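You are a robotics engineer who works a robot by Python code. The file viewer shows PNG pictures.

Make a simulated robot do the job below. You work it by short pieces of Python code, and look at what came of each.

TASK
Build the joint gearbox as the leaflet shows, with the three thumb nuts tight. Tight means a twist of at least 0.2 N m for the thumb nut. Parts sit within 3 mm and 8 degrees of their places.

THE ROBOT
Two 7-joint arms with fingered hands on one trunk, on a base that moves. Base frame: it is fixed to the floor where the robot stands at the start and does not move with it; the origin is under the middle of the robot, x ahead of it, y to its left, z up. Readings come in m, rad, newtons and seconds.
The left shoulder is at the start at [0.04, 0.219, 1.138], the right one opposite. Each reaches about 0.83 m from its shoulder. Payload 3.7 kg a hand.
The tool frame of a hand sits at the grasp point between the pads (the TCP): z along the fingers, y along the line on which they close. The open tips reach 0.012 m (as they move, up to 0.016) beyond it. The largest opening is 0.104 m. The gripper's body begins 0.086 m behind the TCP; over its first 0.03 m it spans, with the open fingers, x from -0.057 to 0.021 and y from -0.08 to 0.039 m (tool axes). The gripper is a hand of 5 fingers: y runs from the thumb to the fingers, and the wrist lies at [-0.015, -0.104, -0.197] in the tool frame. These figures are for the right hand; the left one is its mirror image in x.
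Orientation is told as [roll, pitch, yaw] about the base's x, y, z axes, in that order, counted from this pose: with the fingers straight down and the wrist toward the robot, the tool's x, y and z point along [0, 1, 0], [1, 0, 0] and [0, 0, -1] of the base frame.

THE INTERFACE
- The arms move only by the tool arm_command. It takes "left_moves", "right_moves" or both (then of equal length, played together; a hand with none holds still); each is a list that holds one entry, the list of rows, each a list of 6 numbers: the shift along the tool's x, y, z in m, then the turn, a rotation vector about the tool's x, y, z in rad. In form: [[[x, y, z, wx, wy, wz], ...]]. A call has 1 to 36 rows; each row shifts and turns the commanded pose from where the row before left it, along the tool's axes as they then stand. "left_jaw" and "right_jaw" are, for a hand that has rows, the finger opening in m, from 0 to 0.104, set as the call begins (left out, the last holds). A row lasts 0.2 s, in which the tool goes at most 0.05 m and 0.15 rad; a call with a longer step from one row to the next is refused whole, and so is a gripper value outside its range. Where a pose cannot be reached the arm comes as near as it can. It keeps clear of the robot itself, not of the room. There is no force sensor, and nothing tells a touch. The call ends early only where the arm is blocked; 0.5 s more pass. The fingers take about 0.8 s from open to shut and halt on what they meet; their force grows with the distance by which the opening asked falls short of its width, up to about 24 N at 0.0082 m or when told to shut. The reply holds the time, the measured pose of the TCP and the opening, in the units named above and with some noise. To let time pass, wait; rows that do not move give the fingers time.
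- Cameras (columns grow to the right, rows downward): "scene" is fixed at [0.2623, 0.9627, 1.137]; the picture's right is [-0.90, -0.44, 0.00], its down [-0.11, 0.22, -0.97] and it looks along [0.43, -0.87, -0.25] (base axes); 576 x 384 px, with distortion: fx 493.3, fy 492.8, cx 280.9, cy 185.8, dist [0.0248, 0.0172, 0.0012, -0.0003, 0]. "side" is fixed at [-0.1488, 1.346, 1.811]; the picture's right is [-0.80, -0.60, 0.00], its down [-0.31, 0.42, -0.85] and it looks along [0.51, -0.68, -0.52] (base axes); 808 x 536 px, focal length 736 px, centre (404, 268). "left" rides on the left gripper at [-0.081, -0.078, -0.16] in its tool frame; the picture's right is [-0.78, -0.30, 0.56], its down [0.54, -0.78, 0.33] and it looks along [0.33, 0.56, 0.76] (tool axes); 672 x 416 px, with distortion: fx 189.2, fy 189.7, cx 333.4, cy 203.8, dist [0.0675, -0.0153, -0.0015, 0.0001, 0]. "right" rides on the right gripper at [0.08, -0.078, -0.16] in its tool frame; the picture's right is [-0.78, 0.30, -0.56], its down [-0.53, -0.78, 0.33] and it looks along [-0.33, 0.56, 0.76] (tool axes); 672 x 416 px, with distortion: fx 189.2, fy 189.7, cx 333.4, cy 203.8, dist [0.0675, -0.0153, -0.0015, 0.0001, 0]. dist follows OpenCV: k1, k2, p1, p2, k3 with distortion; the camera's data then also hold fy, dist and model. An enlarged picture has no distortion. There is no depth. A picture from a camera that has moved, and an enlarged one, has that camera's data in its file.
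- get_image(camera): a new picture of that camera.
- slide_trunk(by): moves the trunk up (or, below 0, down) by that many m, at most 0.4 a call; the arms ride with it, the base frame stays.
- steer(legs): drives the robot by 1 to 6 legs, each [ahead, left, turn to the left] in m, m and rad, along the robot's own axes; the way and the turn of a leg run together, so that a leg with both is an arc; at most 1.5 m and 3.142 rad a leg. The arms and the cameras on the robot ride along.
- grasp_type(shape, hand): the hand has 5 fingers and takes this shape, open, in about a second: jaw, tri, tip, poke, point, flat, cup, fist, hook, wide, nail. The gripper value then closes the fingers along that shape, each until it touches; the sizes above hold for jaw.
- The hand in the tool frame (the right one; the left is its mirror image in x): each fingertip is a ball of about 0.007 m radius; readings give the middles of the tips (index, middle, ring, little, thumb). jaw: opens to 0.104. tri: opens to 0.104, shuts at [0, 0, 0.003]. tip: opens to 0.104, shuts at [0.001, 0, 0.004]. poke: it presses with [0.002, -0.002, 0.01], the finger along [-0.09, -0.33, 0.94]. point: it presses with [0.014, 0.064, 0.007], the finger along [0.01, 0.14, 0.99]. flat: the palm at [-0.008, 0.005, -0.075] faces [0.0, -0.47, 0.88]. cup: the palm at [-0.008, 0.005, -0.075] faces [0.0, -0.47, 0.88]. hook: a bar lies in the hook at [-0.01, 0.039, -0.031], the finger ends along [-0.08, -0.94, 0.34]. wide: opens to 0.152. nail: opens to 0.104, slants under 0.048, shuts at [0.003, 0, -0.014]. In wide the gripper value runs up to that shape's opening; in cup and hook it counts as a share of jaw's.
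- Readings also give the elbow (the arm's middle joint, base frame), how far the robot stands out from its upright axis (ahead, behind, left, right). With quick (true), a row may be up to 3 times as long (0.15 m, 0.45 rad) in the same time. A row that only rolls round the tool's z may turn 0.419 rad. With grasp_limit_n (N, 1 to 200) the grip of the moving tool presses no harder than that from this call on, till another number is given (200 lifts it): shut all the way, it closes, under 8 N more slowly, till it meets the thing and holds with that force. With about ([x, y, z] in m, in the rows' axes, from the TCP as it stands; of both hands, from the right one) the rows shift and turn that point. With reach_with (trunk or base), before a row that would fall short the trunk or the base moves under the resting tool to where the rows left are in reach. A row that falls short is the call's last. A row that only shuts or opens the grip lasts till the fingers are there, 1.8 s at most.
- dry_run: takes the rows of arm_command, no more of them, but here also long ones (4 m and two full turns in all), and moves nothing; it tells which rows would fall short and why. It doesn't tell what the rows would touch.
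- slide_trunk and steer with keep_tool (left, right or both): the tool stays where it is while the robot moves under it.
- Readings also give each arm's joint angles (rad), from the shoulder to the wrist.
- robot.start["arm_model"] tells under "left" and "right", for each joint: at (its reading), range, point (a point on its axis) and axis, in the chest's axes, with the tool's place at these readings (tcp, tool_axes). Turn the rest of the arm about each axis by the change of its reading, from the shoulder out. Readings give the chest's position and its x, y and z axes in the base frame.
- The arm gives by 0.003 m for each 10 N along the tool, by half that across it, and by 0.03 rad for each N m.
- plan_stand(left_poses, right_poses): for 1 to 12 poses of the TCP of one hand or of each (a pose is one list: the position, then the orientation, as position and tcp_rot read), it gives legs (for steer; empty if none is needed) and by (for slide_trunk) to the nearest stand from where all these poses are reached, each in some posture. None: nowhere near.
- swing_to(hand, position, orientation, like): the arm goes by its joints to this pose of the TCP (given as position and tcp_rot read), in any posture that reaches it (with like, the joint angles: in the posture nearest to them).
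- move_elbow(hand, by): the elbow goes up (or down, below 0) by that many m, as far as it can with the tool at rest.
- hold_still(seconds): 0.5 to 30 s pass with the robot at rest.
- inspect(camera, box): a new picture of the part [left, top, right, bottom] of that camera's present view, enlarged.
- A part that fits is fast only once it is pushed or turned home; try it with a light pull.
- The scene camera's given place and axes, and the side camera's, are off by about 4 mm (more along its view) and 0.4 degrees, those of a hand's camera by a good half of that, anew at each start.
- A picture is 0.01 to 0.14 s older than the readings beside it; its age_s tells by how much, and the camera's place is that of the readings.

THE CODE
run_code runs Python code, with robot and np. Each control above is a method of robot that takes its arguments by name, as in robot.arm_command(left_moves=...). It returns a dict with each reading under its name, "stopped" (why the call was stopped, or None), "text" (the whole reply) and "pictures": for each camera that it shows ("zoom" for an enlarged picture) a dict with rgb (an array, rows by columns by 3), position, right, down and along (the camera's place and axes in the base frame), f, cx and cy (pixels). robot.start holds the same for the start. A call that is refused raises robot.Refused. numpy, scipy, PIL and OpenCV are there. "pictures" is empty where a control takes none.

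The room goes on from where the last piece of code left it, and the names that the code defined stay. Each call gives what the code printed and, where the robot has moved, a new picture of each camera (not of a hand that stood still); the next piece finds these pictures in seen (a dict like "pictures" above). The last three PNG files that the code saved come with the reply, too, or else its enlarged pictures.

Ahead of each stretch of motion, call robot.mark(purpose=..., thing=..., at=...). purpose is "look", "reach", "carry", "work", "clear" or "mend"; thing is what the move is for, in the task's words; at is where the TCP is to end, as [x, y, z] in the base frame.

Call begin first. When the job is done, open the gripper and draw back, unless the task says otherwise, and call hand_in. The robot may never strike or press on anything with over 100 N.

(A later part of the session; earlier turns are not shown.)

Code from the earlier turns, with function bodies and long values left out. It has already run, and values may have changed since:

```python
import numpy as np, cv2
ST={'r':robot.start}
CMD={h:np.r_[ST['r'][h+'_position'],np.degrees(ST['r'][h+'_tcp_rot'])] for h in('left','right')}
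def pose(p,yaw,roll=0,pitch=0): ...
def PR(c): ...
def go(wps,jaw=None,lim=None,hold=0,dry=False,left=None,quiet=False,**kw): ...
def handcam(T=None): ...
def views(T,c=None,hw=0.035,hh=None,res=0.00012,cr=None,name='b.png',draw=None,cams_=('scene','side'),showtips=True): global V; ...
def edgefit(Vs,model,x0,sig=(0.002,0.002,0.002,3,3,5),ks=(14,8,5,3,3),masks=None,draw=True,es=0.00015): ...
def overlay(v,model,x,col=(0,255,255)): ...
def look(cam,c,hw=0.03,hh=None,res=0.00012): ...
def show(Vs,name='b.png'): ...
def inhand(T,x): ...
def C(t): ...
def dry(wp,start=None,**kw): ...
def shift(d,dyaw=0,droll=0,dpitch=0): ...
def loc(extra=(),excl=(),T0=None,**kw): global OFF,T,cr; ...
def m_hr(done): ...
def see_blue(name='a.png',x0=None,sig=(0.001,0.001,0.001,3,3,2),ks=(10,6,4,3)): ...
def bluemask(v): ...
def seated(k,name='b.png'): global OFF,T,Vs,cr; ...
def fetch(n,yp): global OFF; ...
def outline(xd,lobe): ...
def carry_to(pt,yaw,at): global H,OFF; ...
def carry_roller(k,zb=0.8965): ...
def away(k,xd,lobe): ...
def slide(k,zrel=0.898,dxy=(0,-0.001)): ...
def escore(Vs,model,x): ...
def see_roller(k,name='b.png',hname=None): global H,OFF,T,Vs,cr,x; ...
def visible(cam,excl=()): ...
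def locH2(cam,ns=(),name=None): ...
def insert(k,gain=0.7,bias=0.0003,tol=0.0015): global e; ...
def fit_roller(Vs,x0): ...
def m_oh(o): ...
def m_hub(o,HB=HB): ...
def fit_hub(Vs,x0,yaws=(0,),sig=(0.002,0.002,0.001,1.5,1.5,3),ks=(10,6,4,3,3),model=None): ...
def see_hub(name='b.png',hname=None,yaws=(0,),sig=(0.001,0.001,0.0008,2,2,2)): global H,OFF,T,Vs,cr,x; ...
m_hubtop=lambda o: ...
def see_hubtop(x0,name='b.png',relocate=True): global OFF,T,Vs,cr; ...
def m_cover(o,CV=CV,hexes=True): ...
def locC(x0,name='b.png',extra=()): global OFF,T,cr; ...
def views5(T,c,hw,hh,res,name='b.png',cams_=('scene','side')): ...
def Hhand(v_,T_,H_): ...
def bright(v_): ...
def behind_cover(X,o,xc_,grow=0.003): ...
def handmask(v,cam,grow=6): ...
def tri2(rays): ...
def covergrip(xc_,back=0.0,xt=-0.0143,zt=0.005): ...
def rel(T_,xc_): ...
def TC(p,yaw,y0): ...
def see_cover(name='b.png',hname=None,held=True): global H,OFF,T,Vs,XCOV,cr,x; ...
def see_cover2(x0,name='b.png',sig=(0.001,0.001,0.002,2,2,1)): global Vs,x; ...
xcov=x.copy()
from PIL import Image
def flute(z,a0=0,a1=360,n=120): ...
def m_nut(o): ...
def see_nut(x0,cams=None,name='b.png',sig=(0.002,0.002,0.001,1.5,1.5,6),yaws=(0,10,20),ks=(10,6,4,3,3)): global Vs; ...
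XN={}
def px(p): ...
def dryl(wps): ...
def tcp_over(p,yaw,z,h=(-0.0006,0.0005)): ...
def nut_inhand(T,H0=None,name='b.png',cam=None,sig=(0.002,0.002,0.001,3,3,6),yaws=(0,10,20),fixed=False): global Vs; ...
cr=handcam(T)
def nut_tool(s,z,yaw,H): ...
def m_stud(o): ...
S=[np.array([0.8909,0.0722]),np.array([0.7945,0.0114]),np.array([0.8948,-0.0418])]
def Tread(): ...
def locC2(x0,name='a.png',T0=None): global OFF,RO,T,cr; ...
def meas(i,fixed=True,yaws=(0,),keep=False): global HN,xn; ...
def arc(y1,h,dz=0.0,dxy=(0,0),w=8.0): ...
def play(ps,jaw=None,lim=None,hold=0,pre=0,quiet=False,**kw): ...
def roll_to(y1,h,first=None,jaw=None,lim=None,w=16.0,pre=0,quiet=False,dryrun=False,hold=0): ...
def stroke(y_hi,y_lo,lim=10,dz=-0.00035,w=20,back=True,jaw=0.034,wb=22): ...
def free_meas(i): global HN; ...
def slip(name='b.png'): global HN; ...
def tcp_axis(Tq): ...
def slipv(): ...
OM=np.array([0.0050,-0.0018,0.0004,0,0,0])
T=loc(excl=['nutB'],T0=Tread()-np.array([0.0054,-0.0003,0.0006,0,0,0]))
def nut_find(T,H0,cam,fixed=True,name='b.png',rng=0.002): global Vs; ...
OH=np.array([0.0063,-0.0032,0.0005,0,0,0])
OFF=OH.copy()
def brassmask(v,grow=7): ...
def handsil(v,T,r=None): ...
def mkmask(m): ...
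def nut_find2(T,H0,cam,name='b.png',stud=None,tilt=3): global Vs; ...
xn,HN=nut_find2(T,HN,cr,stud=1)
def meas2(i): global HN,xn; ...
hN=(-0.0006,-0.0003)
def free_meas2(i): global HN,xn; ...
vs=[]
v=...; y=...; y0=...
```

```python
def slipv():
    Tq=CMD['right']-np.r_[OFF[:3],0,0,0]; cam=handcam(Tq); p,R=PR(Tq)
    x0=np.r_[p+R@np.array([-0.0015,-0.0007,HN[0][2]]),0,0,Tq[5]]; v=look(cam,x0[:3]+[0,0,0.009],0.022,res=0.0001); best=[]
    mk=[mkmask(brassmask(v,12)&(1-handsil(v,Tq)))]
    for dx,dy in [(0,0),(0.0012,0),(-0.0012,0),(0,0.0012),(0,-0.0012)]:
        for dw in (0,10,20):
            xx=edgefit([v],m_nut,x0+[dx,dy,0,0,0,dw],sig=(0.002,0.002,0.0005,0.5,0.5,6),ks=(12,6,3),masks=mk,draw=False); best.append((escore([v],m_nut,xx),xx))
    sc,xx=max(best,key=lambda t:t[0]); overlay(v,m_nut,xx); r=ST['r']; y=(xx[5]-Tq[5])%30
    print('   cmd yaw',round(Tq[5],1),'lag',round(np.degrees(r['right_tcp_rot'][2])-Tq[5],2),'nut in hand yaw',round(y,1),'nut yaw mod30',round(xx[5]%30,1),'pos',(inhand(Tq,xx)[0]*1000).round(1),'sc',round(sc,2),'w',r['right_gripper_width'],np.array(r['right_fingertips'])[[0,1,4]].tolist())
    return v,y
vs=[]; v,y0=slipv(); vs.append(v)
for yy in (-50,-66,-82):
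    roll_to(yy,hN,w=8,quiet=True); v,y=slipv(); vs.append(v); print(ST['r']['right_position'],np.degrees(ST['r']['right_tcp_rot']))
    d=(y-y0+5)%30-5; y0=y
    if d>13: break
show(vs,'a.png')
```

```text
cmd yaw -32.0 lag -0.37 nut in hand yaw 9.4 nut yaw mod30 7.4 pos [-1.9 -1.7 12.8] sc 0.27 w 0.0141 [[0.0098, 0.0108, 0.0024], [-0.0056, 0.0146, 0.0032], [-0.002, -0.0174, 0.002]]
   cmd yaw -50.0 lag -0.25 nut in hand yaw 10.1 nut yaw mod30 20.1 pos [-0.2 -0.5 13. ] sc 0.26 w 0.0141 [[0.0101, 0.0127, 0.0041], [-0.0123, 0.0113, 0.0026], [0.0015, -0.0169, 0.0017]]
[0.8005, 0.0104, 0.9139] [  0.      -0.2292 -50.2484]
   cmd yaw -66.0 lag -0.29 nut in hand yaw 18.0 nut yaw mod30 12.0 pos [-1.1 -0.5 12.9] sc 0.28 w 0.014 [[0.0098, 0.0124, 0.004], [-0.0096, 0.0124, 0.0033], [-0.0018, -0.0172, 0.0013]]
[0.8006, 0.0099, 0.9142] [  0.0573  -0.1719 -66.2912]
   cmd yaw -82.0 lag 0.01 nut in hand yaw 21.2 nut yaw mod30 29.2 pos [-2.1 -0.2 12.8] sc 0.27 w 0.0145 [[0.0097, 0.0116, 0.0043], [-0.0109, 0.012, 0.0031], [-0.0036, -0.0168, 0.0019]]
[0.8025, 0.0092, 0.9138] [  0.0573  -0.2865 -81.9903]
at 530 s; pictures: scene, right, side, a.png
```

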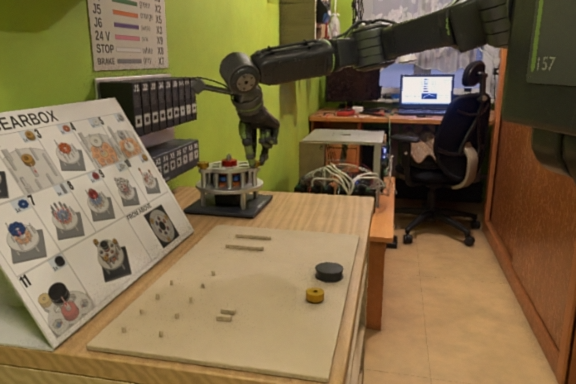

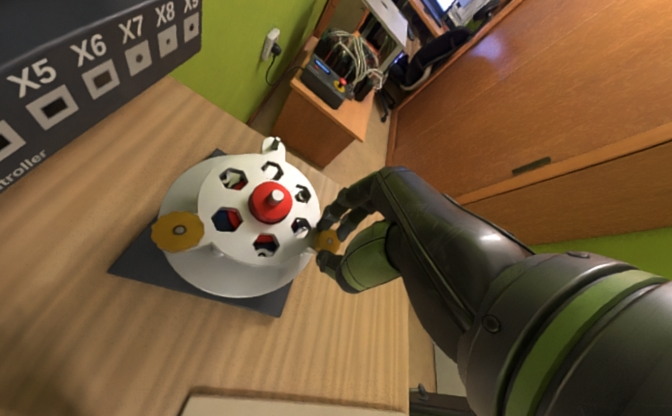

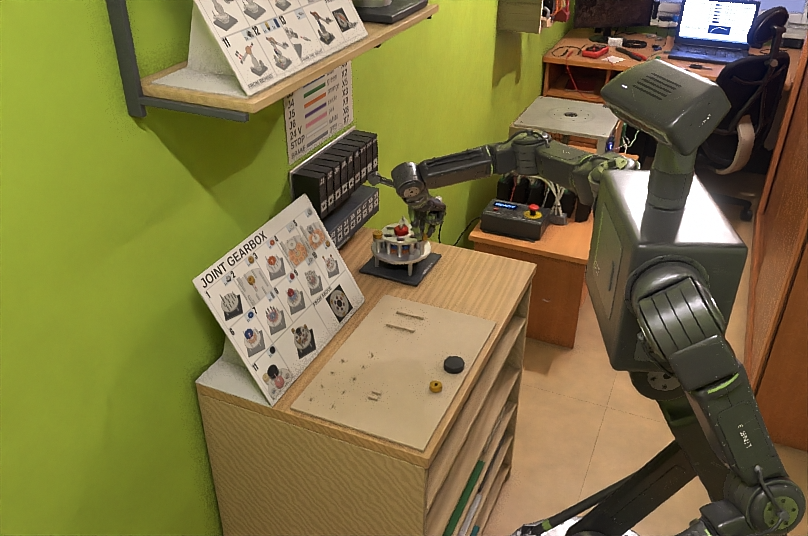

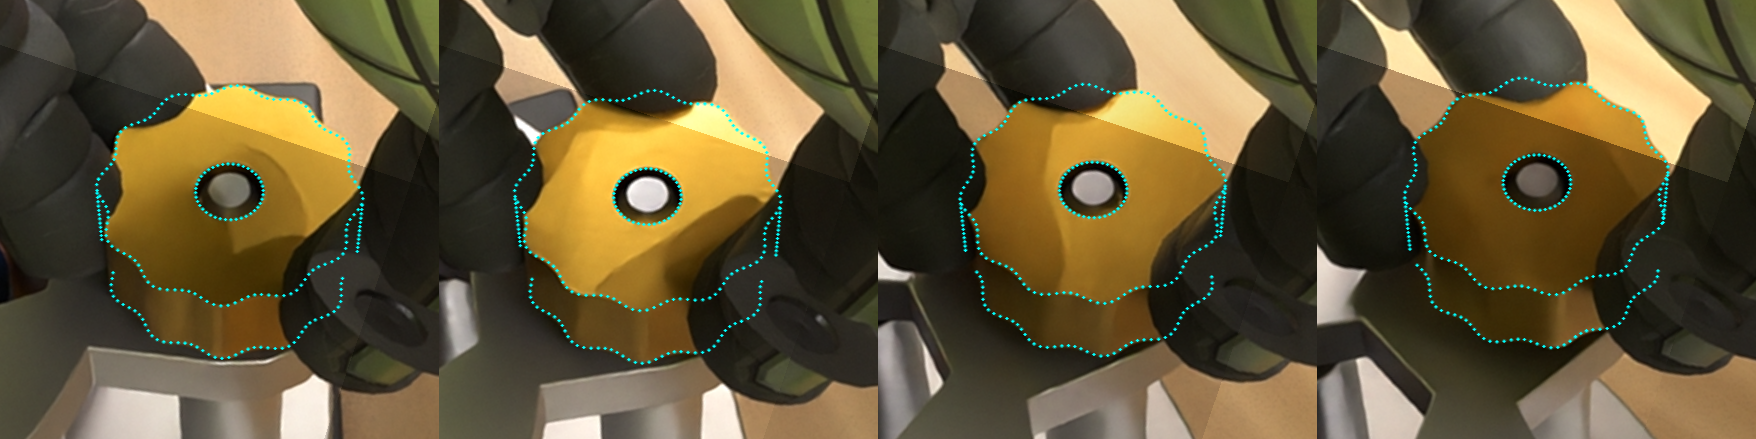

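```python
vs=[]
for yy in (-97,-111):
    roll_to(yy,hN,w=8,quiet=True); v,y=slipv(); vs.append(v); print(ST['r']['right_position'],np.degrees(ST['r']['right_tcp_rot']))
    d=(y-y0+5)%30-5; y0=y
    if d>12.5 and np.degrees(ST['r']['right_tcp_rot'][2])-yy>0.1: break
show(vs,'a.png')
```

```text
cmd yaw -97.0 lag -0.23 nut in hand yaw 24.9 nut yaw mod30 17.9 pos [-1.4 -0.5 12.9] sc 0.27 w 0.0146 [[0.0092, 0.0129, 0.0039], [-0.0106, 0.0122, 0.0024], [-0.0036, -0.0168, 0.0019]]
[0.8008, 0.0092, 0.9125] [  0.0573   0.     -97.2309]
   cmd yaw -111.0 lag -0.21 nut in hand yaw 1.3 nut yaw mod30 10.3 pos [ 0.2 -0.8 12.8] sc 0.29 w 0.0146 [[0.0092, 0.0131, 0.0042], [-0.009, 0.0124, 0.003], [-0.0036, -0.0168, 0.0019]]
[0.7987, 0.0088, 0.9134] [   0.0573   -0.4584 -111.2111]
at 533 s; pictures: scene, right, side, a.png
```

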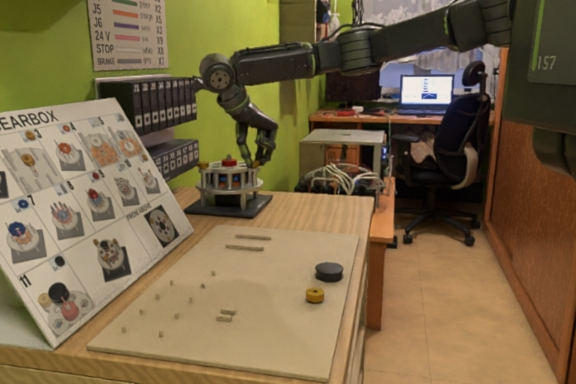

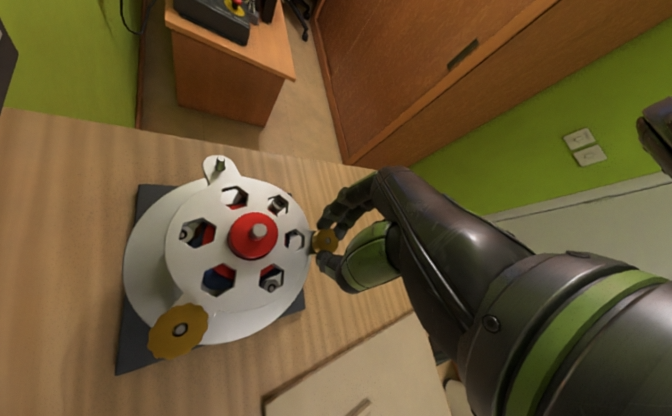

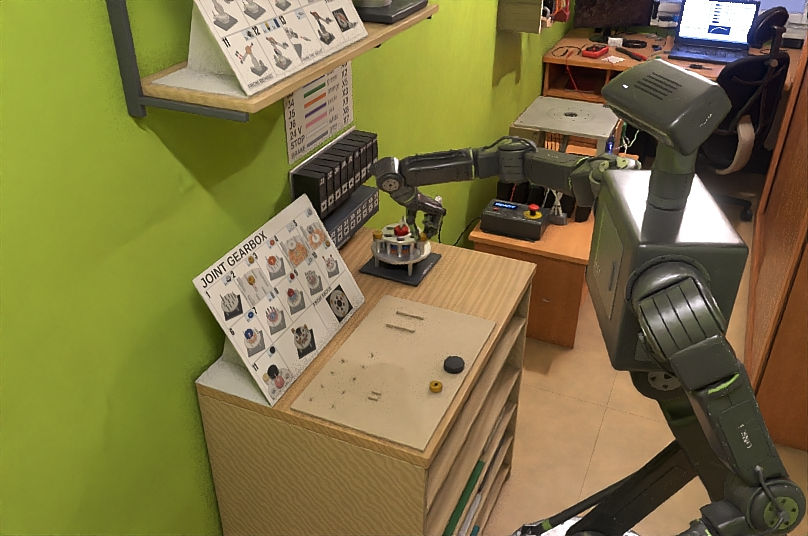

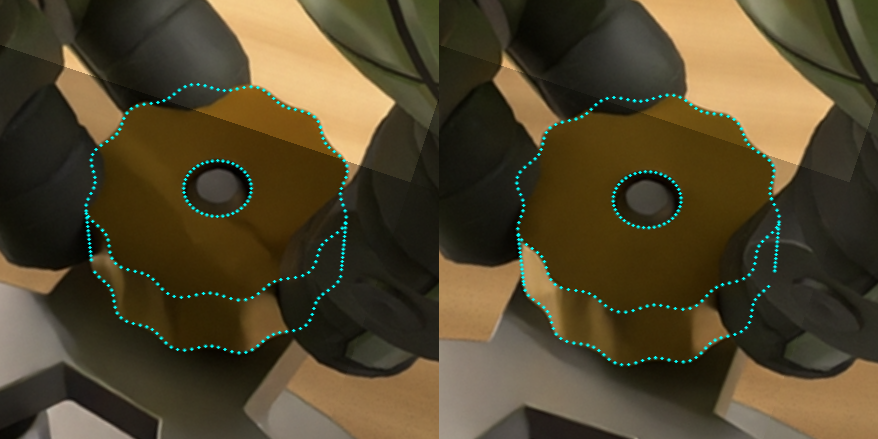

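```python
def release_meas(jaw=0.036):
    r0=ST['r']; locC2(xcov,None); T_load=T.copy()
    r=go([],hold=1,jaw=jaw,quiet=True); locC2(xcov,None)
    print('spring back: reading',np.degrees(np.array(r['right_tcp_rot'])-r0['right_tcp_rot']).round(2),'camera',((T-T_load)*[1e3,1e3,1e3,1,1,1]).round(2))
release_meas(0.034)
v,y=slipv()
roll_to(20,hN,first=[0,0,0.0005],w=22)
xn[2]=0.902; free_meas2(1)
```

```text
T [   0.7932    0.0108    0.9141    0.0078   -0.2881 -111.2208] cmd-T [ 8.22 -2.8   0.21 -0.01  0.29  0.22] read-T [ 5.54 -2.03 -0.69] score 0.3
T [   0.7944    0.0124    0.9138   -0.0292   -0.2206 -111.6193] cmd-T [ 6.95 -4.32  0.55  0.03  0.22  0.62] read-T [ 7.07 -0.85 -1.35] score 0.31
spring back: reading [-0.06  0.17 -0.4 ] camera [ 1.28  1.53 -0.34 -0.04  0.07 -0.4 ]
   cmd yaw -111.0 lag -0.61 nut in hand yaw 2.8 nut yaw mod30 11.8 pos [-0.4  1.1 12.5] sc 0.41 w 0.0342 [[0.0093, 0.0233, 0.003], [-0.0092, 0.0233, 0.0045], [-0.0001, -0.0252, 0.0036]]
t 536.2 stop None pos [0.7986, 0.0119, 0.9139] rpy [-0.06 -0.17 19.77] w 0.0342 q [1.019, 1.637, -1.37, 1.7, 1.223, -0.625, 0.536] chest [0.1402, 0.2269, 1.209]
  rows 8 cmd [ 0.801   0.0092  0.9148  0.      0.     20.    ] tips [[0.0093, 0.0233, 0.003], [-0.0092, 0.0233, 0.0045], [-0.0001, -0.0252, 0.0036]]
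T [ 0.7936  0.0126  0.9159 -0.2189 -0.3223 19.783 ] cmd-T [ 7.4  -3.41 -1.11  0.22  0.32  0.22] read-T [ 5.   -0.7  -2.01] score 0.17
hand only [ 0.7938  0.0118  0.9024 -0.2097 -0.2018 41.4482] 0.43
nut [ 0.7941  0.0116  0.9019 -0.5324 -0.1637 41.6295] 0.42 in hand [-1.0335  0.0677 13.9859]
nut - stud [-0.2947 -0.1727] collar over cover -0.07
at 536 s; pictures: scene, right, side, b.png
```

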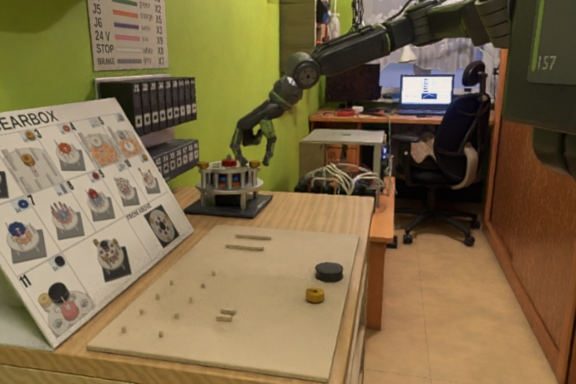

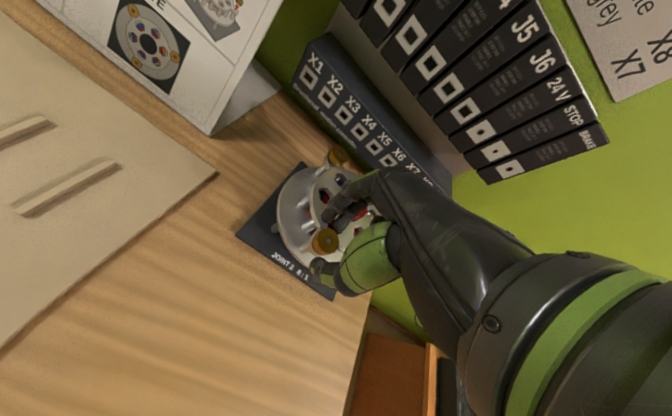

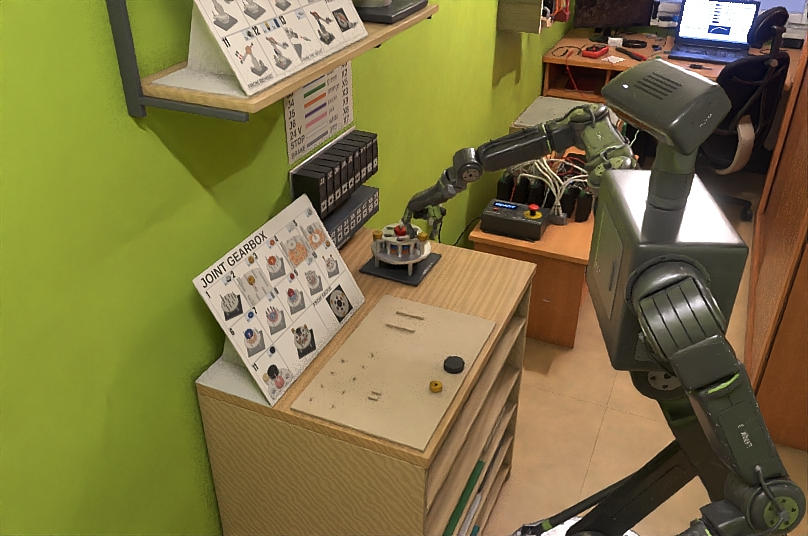

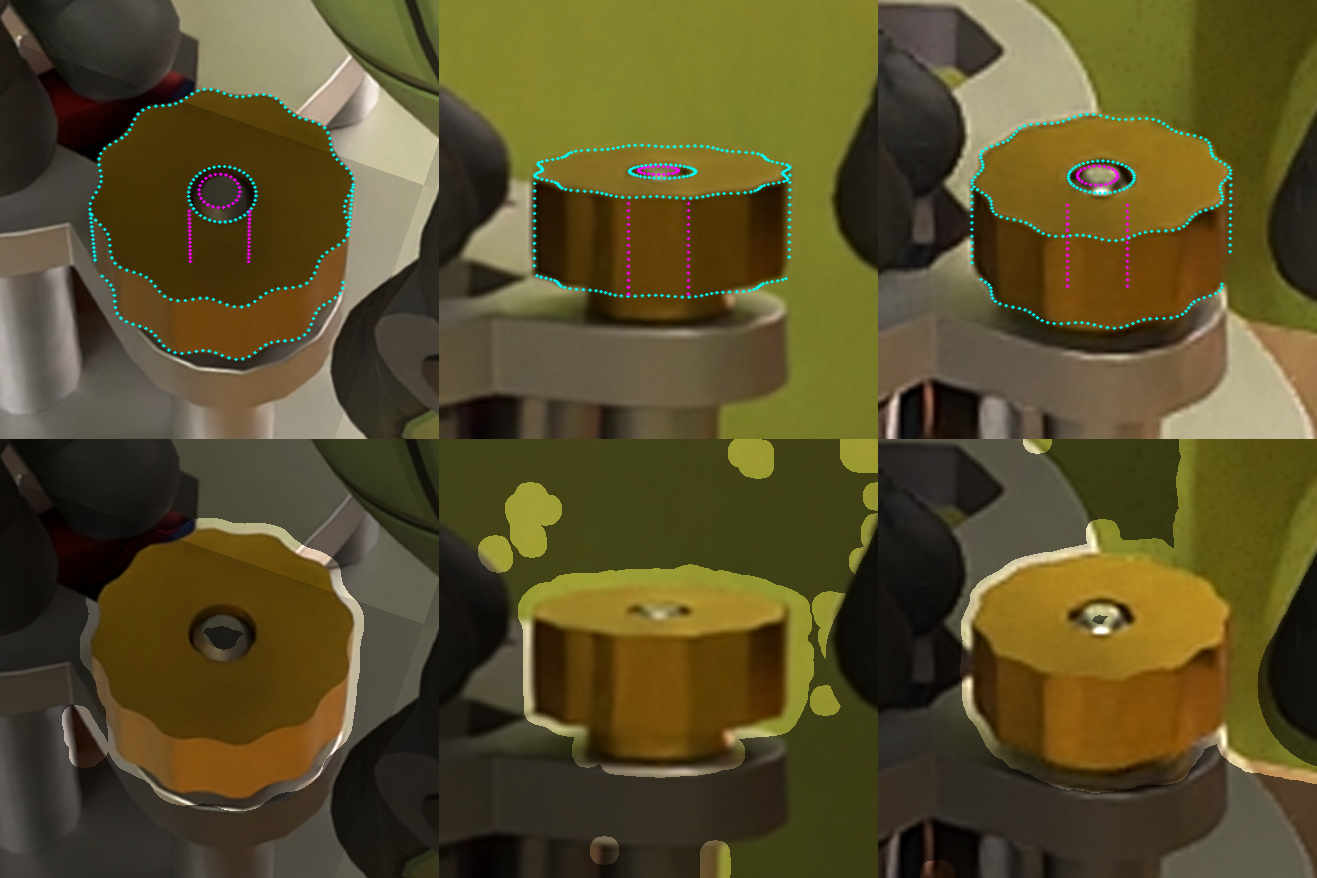

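```python
vs=[]; v,y0=slipv()
go([shift([0.0002,-0.0003,-0.0008])],v=0.004,hold=1,jaw=0.0,lim=200,quiet=True)
for yy in (-5,-18,-30):
    roll_to(yy,hN,w=8,quiet=True); v,y=slipv(); vs.append(v); print(ST['r']['right_position'],np.degrees(ST['r']['right_tcp_rot']))
    d=(y-y0+5)%30-5; y0=y
    if yy<-10 and d>11.5: break
show(vs,'a.png')
```

```text
cmd yaw 20.0 lag -0.23 nut in hand yaw 22.4 nut yaw mod30 12.4 pos [-0.8 -0.1 13.6] sc 0.43 w 0.0342 [[0.0093, 0.0233, 0.003], [-0.0092, 0.0233, 0.0045], [-0.0001, -0.0252, 0.0036]]
   cmd yaw -5.0 lag -0.04 nut in hand yaw 17.1 nut yaw mod30 12.1 pos [-2.9  0.3 13.4] sc 0.25 w 0.0132 [[0.0102, 0.0106, 0.0033], [-0.0098, 0.0155, 0.0043], [-0.0043, -0.016, 0.0019]]
[0.8, 0.0123, 0.9155] [ 0.1719  0.1146 -5.042 ]
   cmd yaw -18.0 lag 0.24 nut in hand yaw 11.4 nut yaw mod30 23.4 pos [-3.7  0.1 13.9] sc 0.12 w 0.0131 [[0.0095, 0.0098, 0.0031], [-0.0099, 0.0164, 0.0041], [-0.0054, -0.0164, 0.0022]]
[0.7994, 0.0143, 0.9138] [  0.2865  -0.2292 -17.7617]
at 541 s; pictures: scene, right, side, a.png
```

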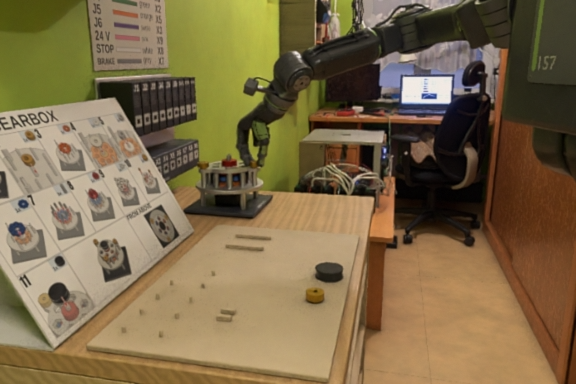

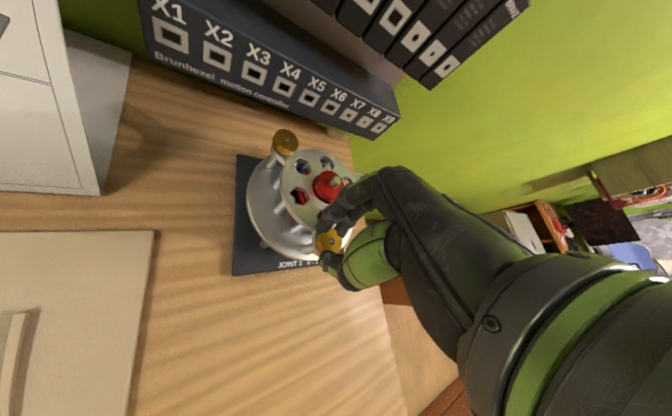

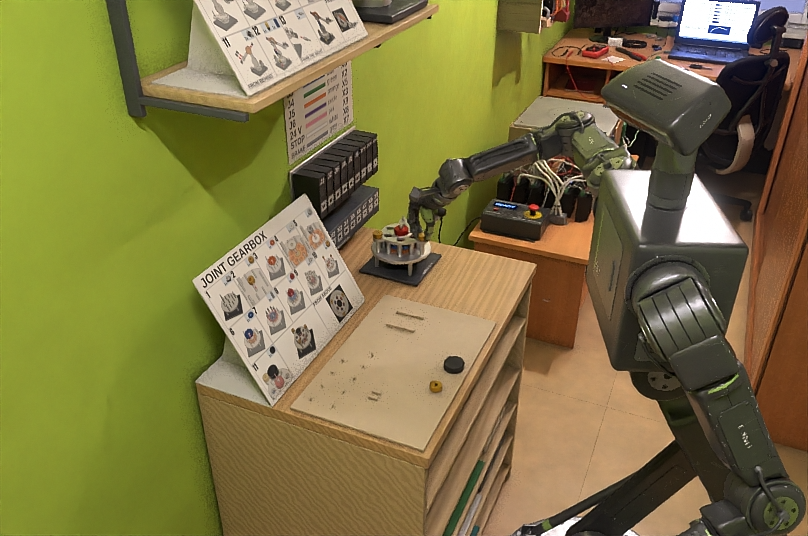

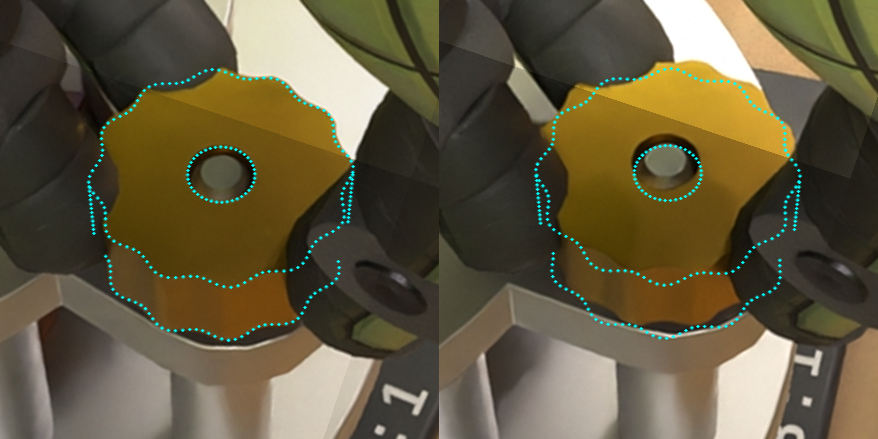

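```python
robot.mark(purpose='clear',thing='thumb nut',at=[S[1][0],S[1][1],0.97])
release_meas(0.040)
free_meas2(1)
for yaw in (85,115):
    tg=tcp_over(XN['nutC'],yaw,0.8225); up=CMD['right'].copy(); up[2]=0.975
    hv=tg+OM; hv[2]=0.90
    print(yaw,dry([up,hv,(tg+OM,0.015)],blend=[0.04,0.05]))
```

```text
T [  0.7948   0.0154   0.9145   0.195   -0.4045 -17.6301] cmd-T [ 6.77 -6.74 -0.48 -0.2   0.4  -0.37] read-T [ 4.57 -1.14 -0.68] score 0.24
T [  0.7953   0.012    0.9143   0.0602  -0.5128 -18.4535] cmd-T [ 6.26 -3.31 -0.34 -0.06  0.51  0.45] read-T [ 5.26 -2.21 -1.34] score 0.25
spring back: reading [-0.23 -0.06 -0.8 ] camera [ 0.51 -3.43 -0.14 -0.13 -0.11 -0.82]
T [  0.7954   0.012    0.9142   0.0491  -0.5421 -18.4466] cmd-T [ 6.2  -3.28 -0.25 -0.05  0.54  0.45] read-T [ 5.21 -2.18 -1.25] score 0.25
hand only [ 0.7941  0.0118  0.9021 -0.1386  0.0661 40.4642] 0.39
nut [ 0.7942  0.0116  0.9019 -0.4613  0.2402 40.2623] 0.39 in hand [-0.7356 -1.1807 12.3092]
nut - stud [-0.2452 -0.1673] collar over cover -0.08
85 (20, 'every row is in reach')
115 (23, 'every row is in reach')
at 542 s; pictures: scene, right, side, b.png
```

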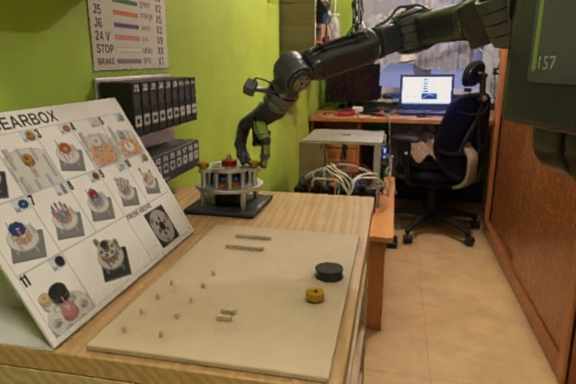

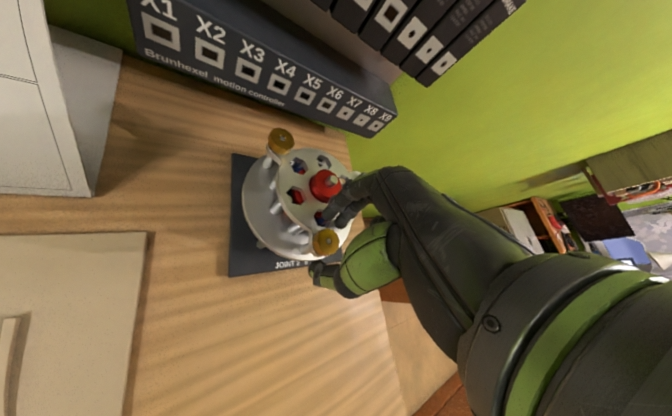

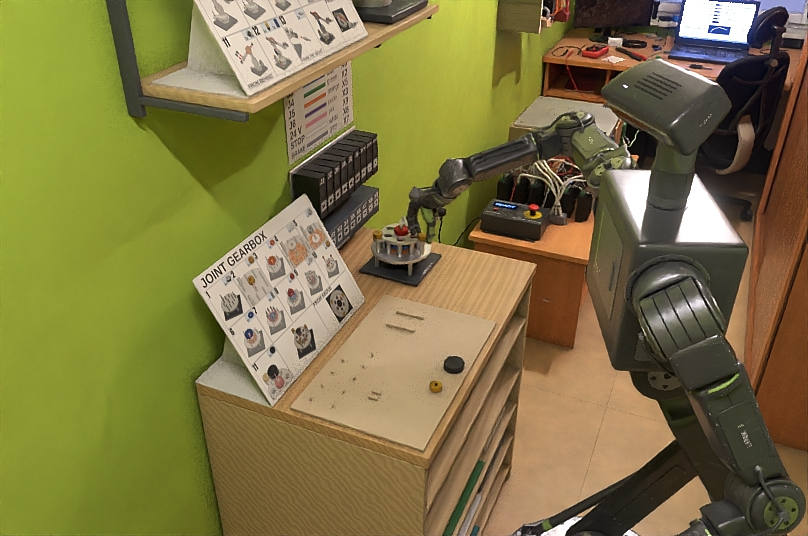

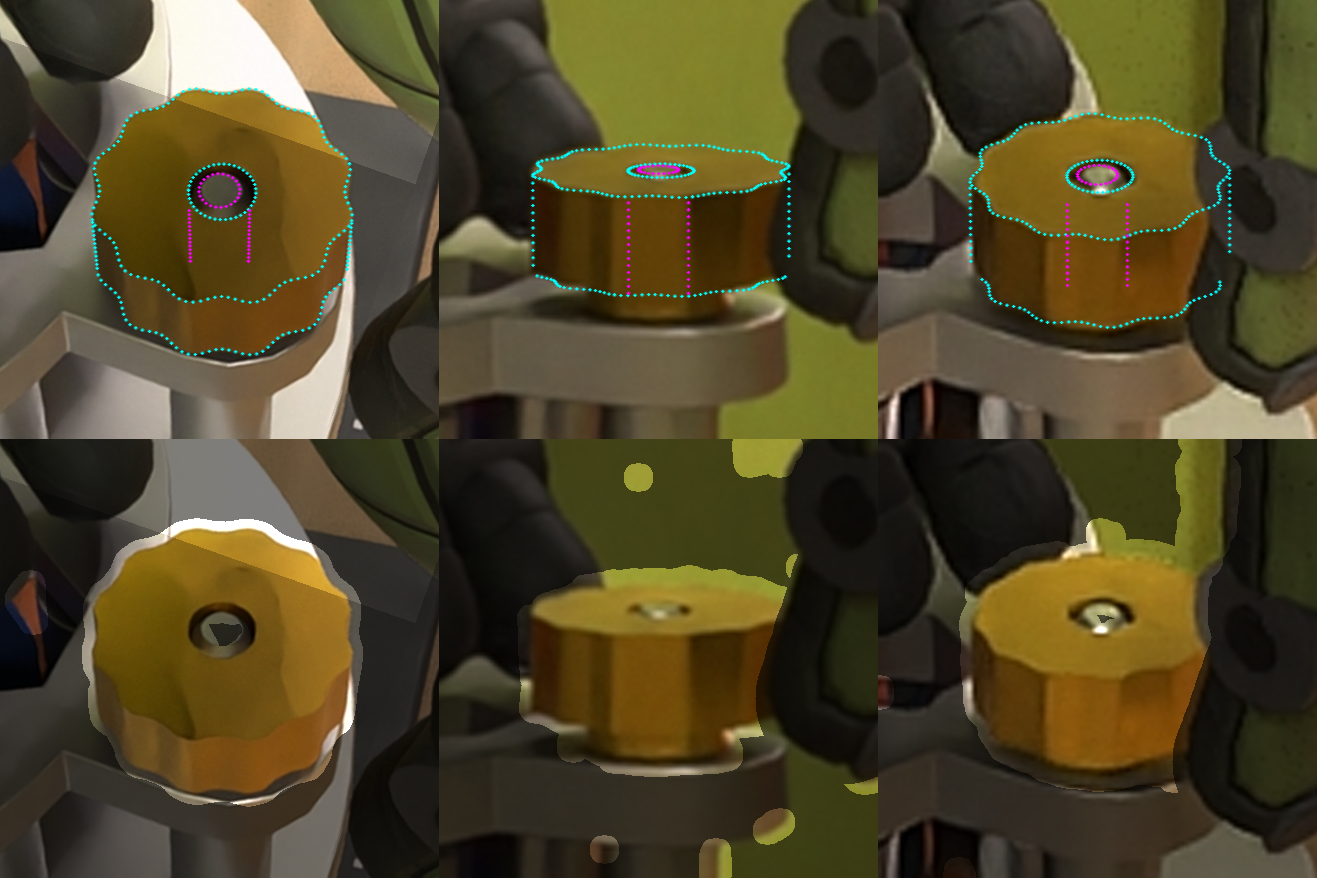

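```python
robot.mark(purpose='reach',thing='thumb nut',at=[0.4965,0.3751,0.822])
OM=np.array([0.0046,-0.0042,0.0004,0,0,0])
tg=tcp_over(XN['nutC'],85,0.8226); up=CMD['right'].copy(); up[2]=0.975
hv=tg+OM; hv[2]=0.90
go([up,hv,(tg+OM,0.015)],blend=[0.04,0.05])
OFF=OM.copy()
T=loc(extra=['nutC'],T0=Tread()-np.array([0.0054,-0.0003,0.0006,0,0,0])); print('target',tg)
views(T,np.array([0.4965,0.3751,0.822]),0.035,res=0.00012,cr=cr)
```

```text
t 547.3 stop None pos [0.5026, 0.3735, 0.8215] rpy [-0.06  0.06 84.34] w 0.0391 q [0.93, 0.846, -1.484, 2.086, 0.702, -0.853, 0.518] chest [0.1401, 0.2286, 1.2027]
  rows 20 cmd [ 0.5004  0.3705  0.823   0.      0.     85.    ] tips [[0.0081, 0.0268, 0.004], [-0.0094, 0.0271, 0.0041], [-0.0006, -0.0276, 0.003]]
{'nutC': 0.02} 
 T [ 0.4989  0.3762  0.8227 -0.1185 -0.0234 84.3489] cmd-T [ 1.5378 -5.7067  0.3288  0.1185  0.0234  0.6511]
target [ 0.4958  0.3747  0.8226  0.      0.     85.    ]
at 547 s; pictures: scene, right, side, b.png
```

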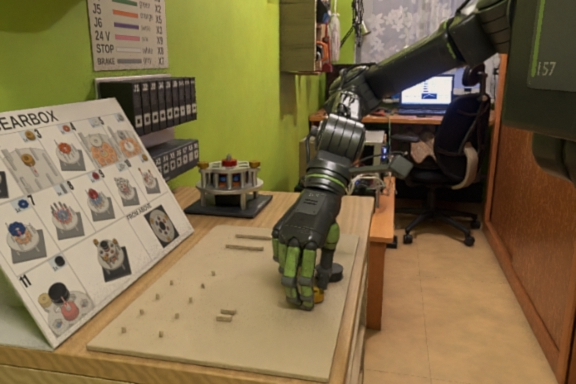

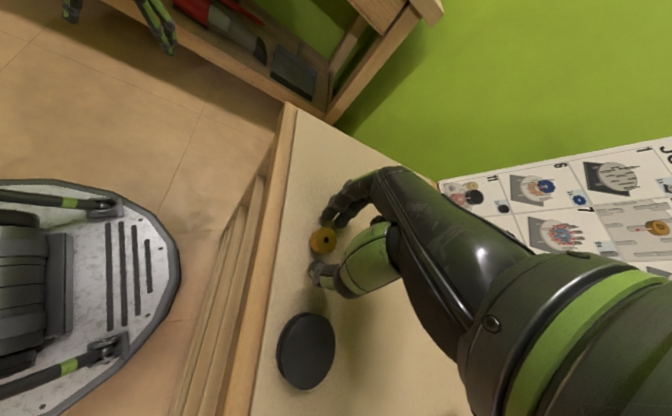

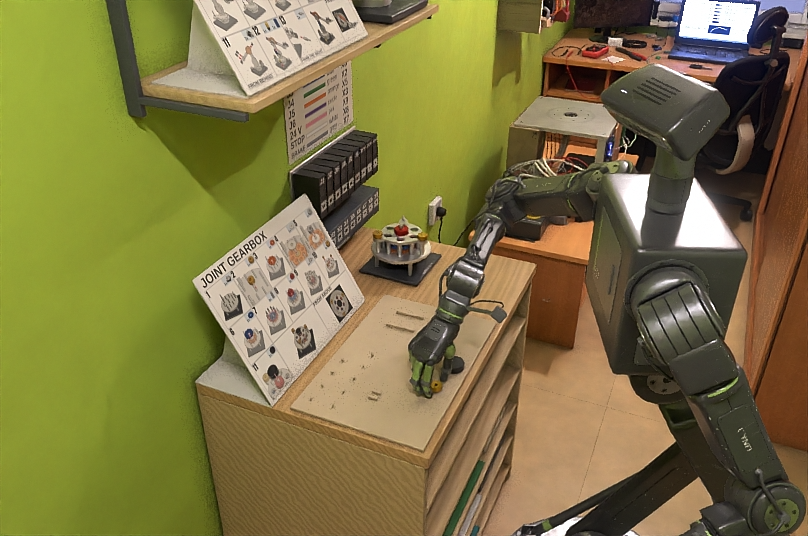

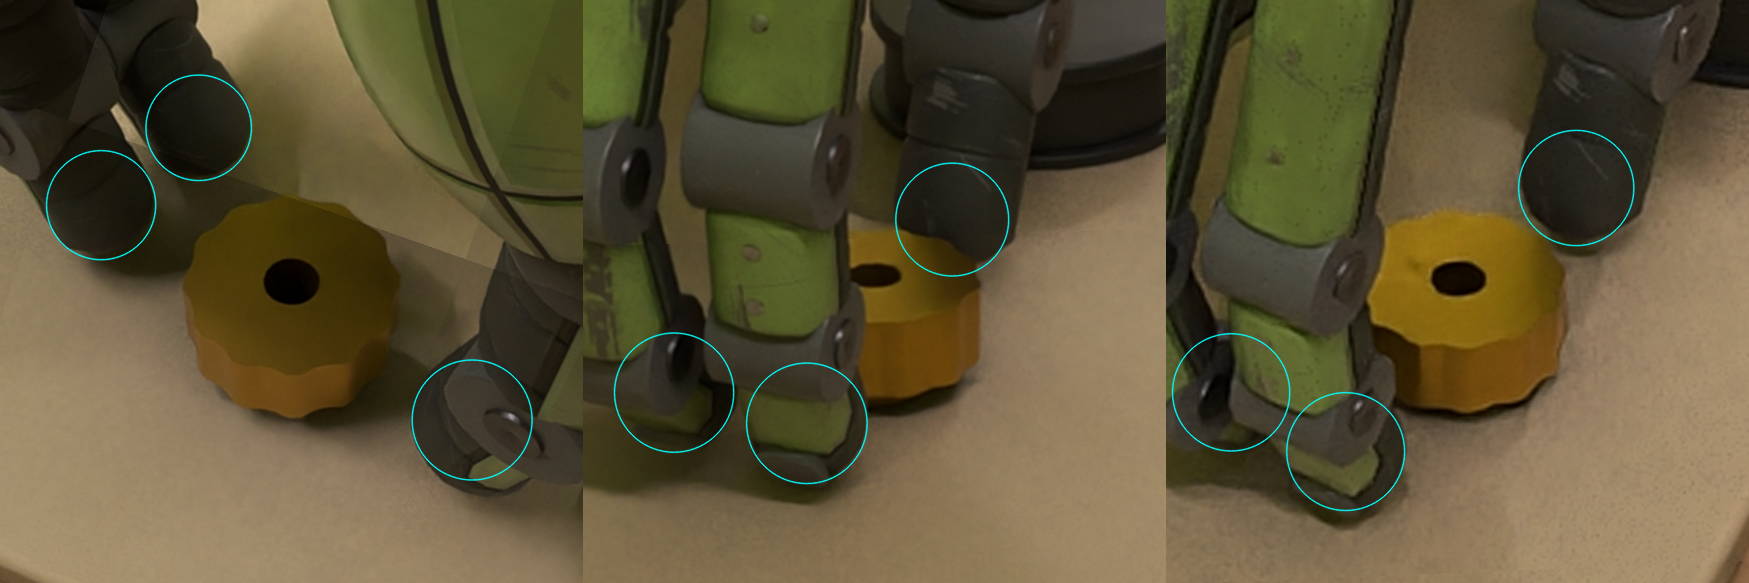

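```python
H0=inhand(tg,XN['nutC'])
go([shift([-0.0024,-0.0009,-0.0005])],v=0.006,jaw=0.032,quiet=True)
go([],hold=1,jaw=0.0,lim=9)
T=loc(extra=['cap'],excl=['nutC'],T0=Tread()-np.array([0.0037,-0.0027,-0.0008,0,0,0]))
xn,HN=nut_find2(T,H0,cr)
```

```text
t 549.1 stop None pos [0.5012, 0.3738, 0.8228] rpy [-0.06  0.11 84.4 ] w 0.019 q [0.925, 0.846, -1.484, 2.096, 0.689, -0.859, 0.527] chest [0.1401, 0.2285, 1.2027]
  rows 1 cmd [ 0.498   0.3696  0.8225  0.      0.     85.    ] tips [[0.0078, 0.0151, 0.0042], [-0.0086, 0.0155, 0.0035], [-0.0005, -0.0184, 0.0026]]
{'cap': 0.02} 
 T [ 0.4958  0.3746  0.8228 -0.0019  0.1645 84.3638] cmd-T [ 2.2487 -5.0923 -0.3062  0.0019 -0.1645  0.6362]
hand only [ 0.4966  0.3741  0.8105 -0.5012  0.3755  9.2692] 0.34
nut [ 0.4968  0.3742  0.8102 -0.3865 -0.0671  9.4056] 0.33 in hand [-1.0664 -0.2656 12.6149]
at 549 s; pictures: scene, right, side, b.png
```

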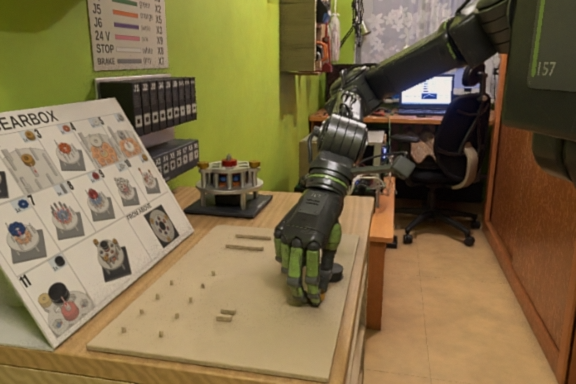

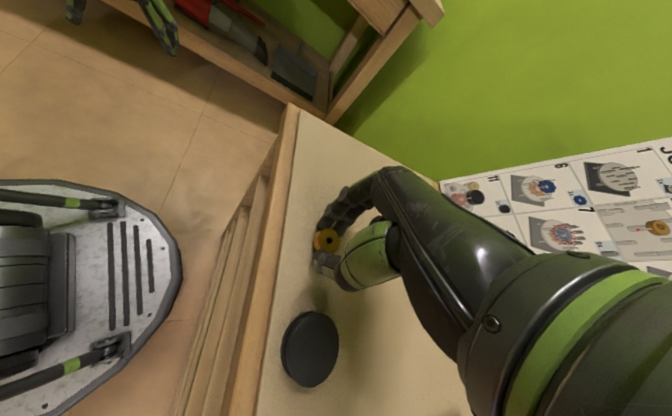

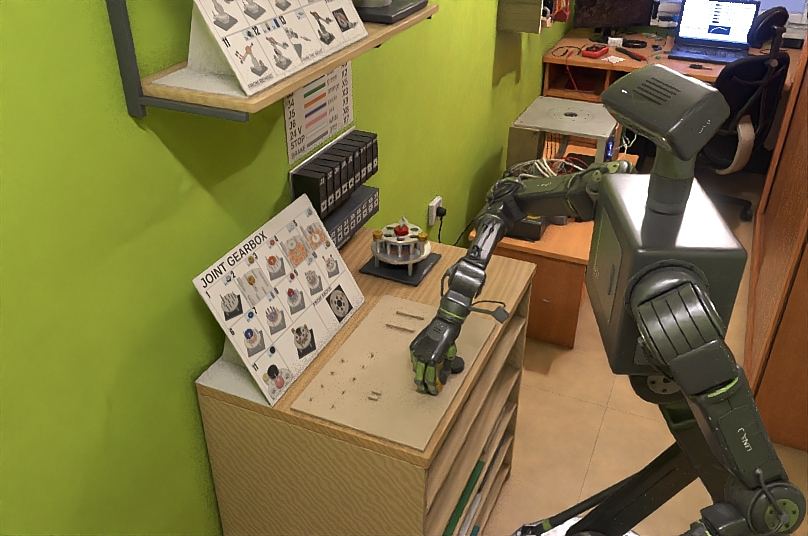

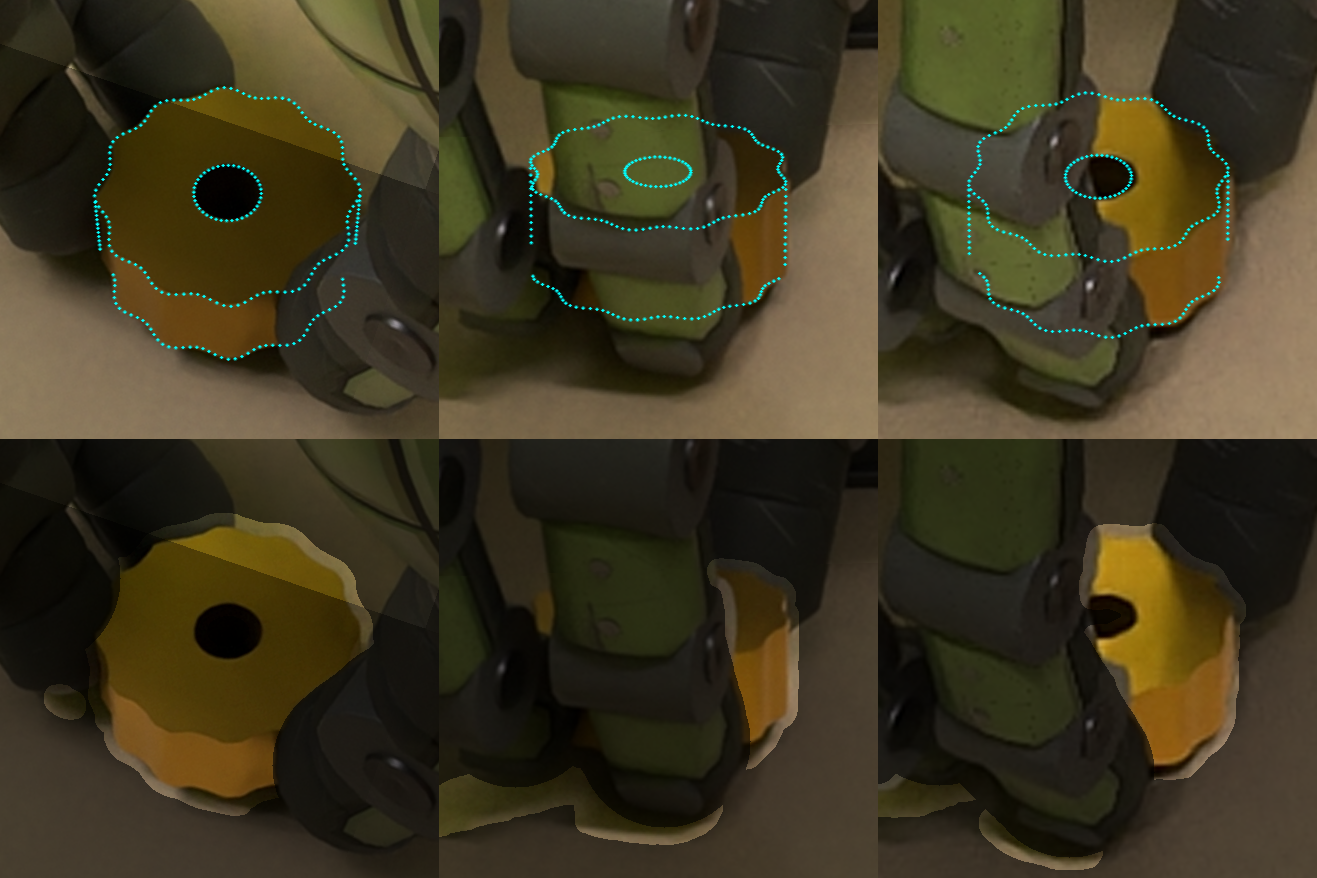

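```python
a=robot.inspect(camera='scene',box=[90,60,210,190])['pictures']['zoom']; b=robot.inspect(camera='side',box=[280,120,400,260])['pictures']['zoom']
print(a['rgb'].shape,b['rgb'].shape)
W=Image.new('RGB',(1400,540)); W.paste(Image.fromarray(a['rgb']),(0,0)); W.paste(Image.fromarray(b['rgb']),(590,0)); W.save('b.png')
PA,PB=a,b
s=S[2]
for y0,y1 in [(60,-75),(65,-80),(68,-85)]:
    print(y0,y1,dryl([pose([0.7,0.15,0.97],y0+10)+OH,pose([s[0],s[1],0.97],y0)+OH,pose([s[0],s[1],0.915],y0)+OH,pose([s[0],s[1],0.915],y1)+OH,pose([s[0],s[1],0.915],y0)+OH]))
```

```text
(384, 576, 3) (536, 808, 3)
60 -75 (24, 'every row is in reach')
65 -80 (26, 'right hand would fall short: row 10 (row 10: joint 4 at its end (1 is at the shoulder); short by 0.037 m and 0.0 rad; the last pose is in reach with the trunk moved by -0.05 m; with reach_with the robot looks for a place from which the rows are in reach)')
68 -85 (26, 'right hand would fall short: row 9, 10, 26 (row 9: the arm is stretched; short by 0.006 m and 0.0 rad; no clear posture reaches the last pose from here; it does with the base 0.0 m ahead and -0.1 to the left; it does with the tool turned by [-0.209, -0.489, 0.')
at 549 s; pictures: scene, side, b.png
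```

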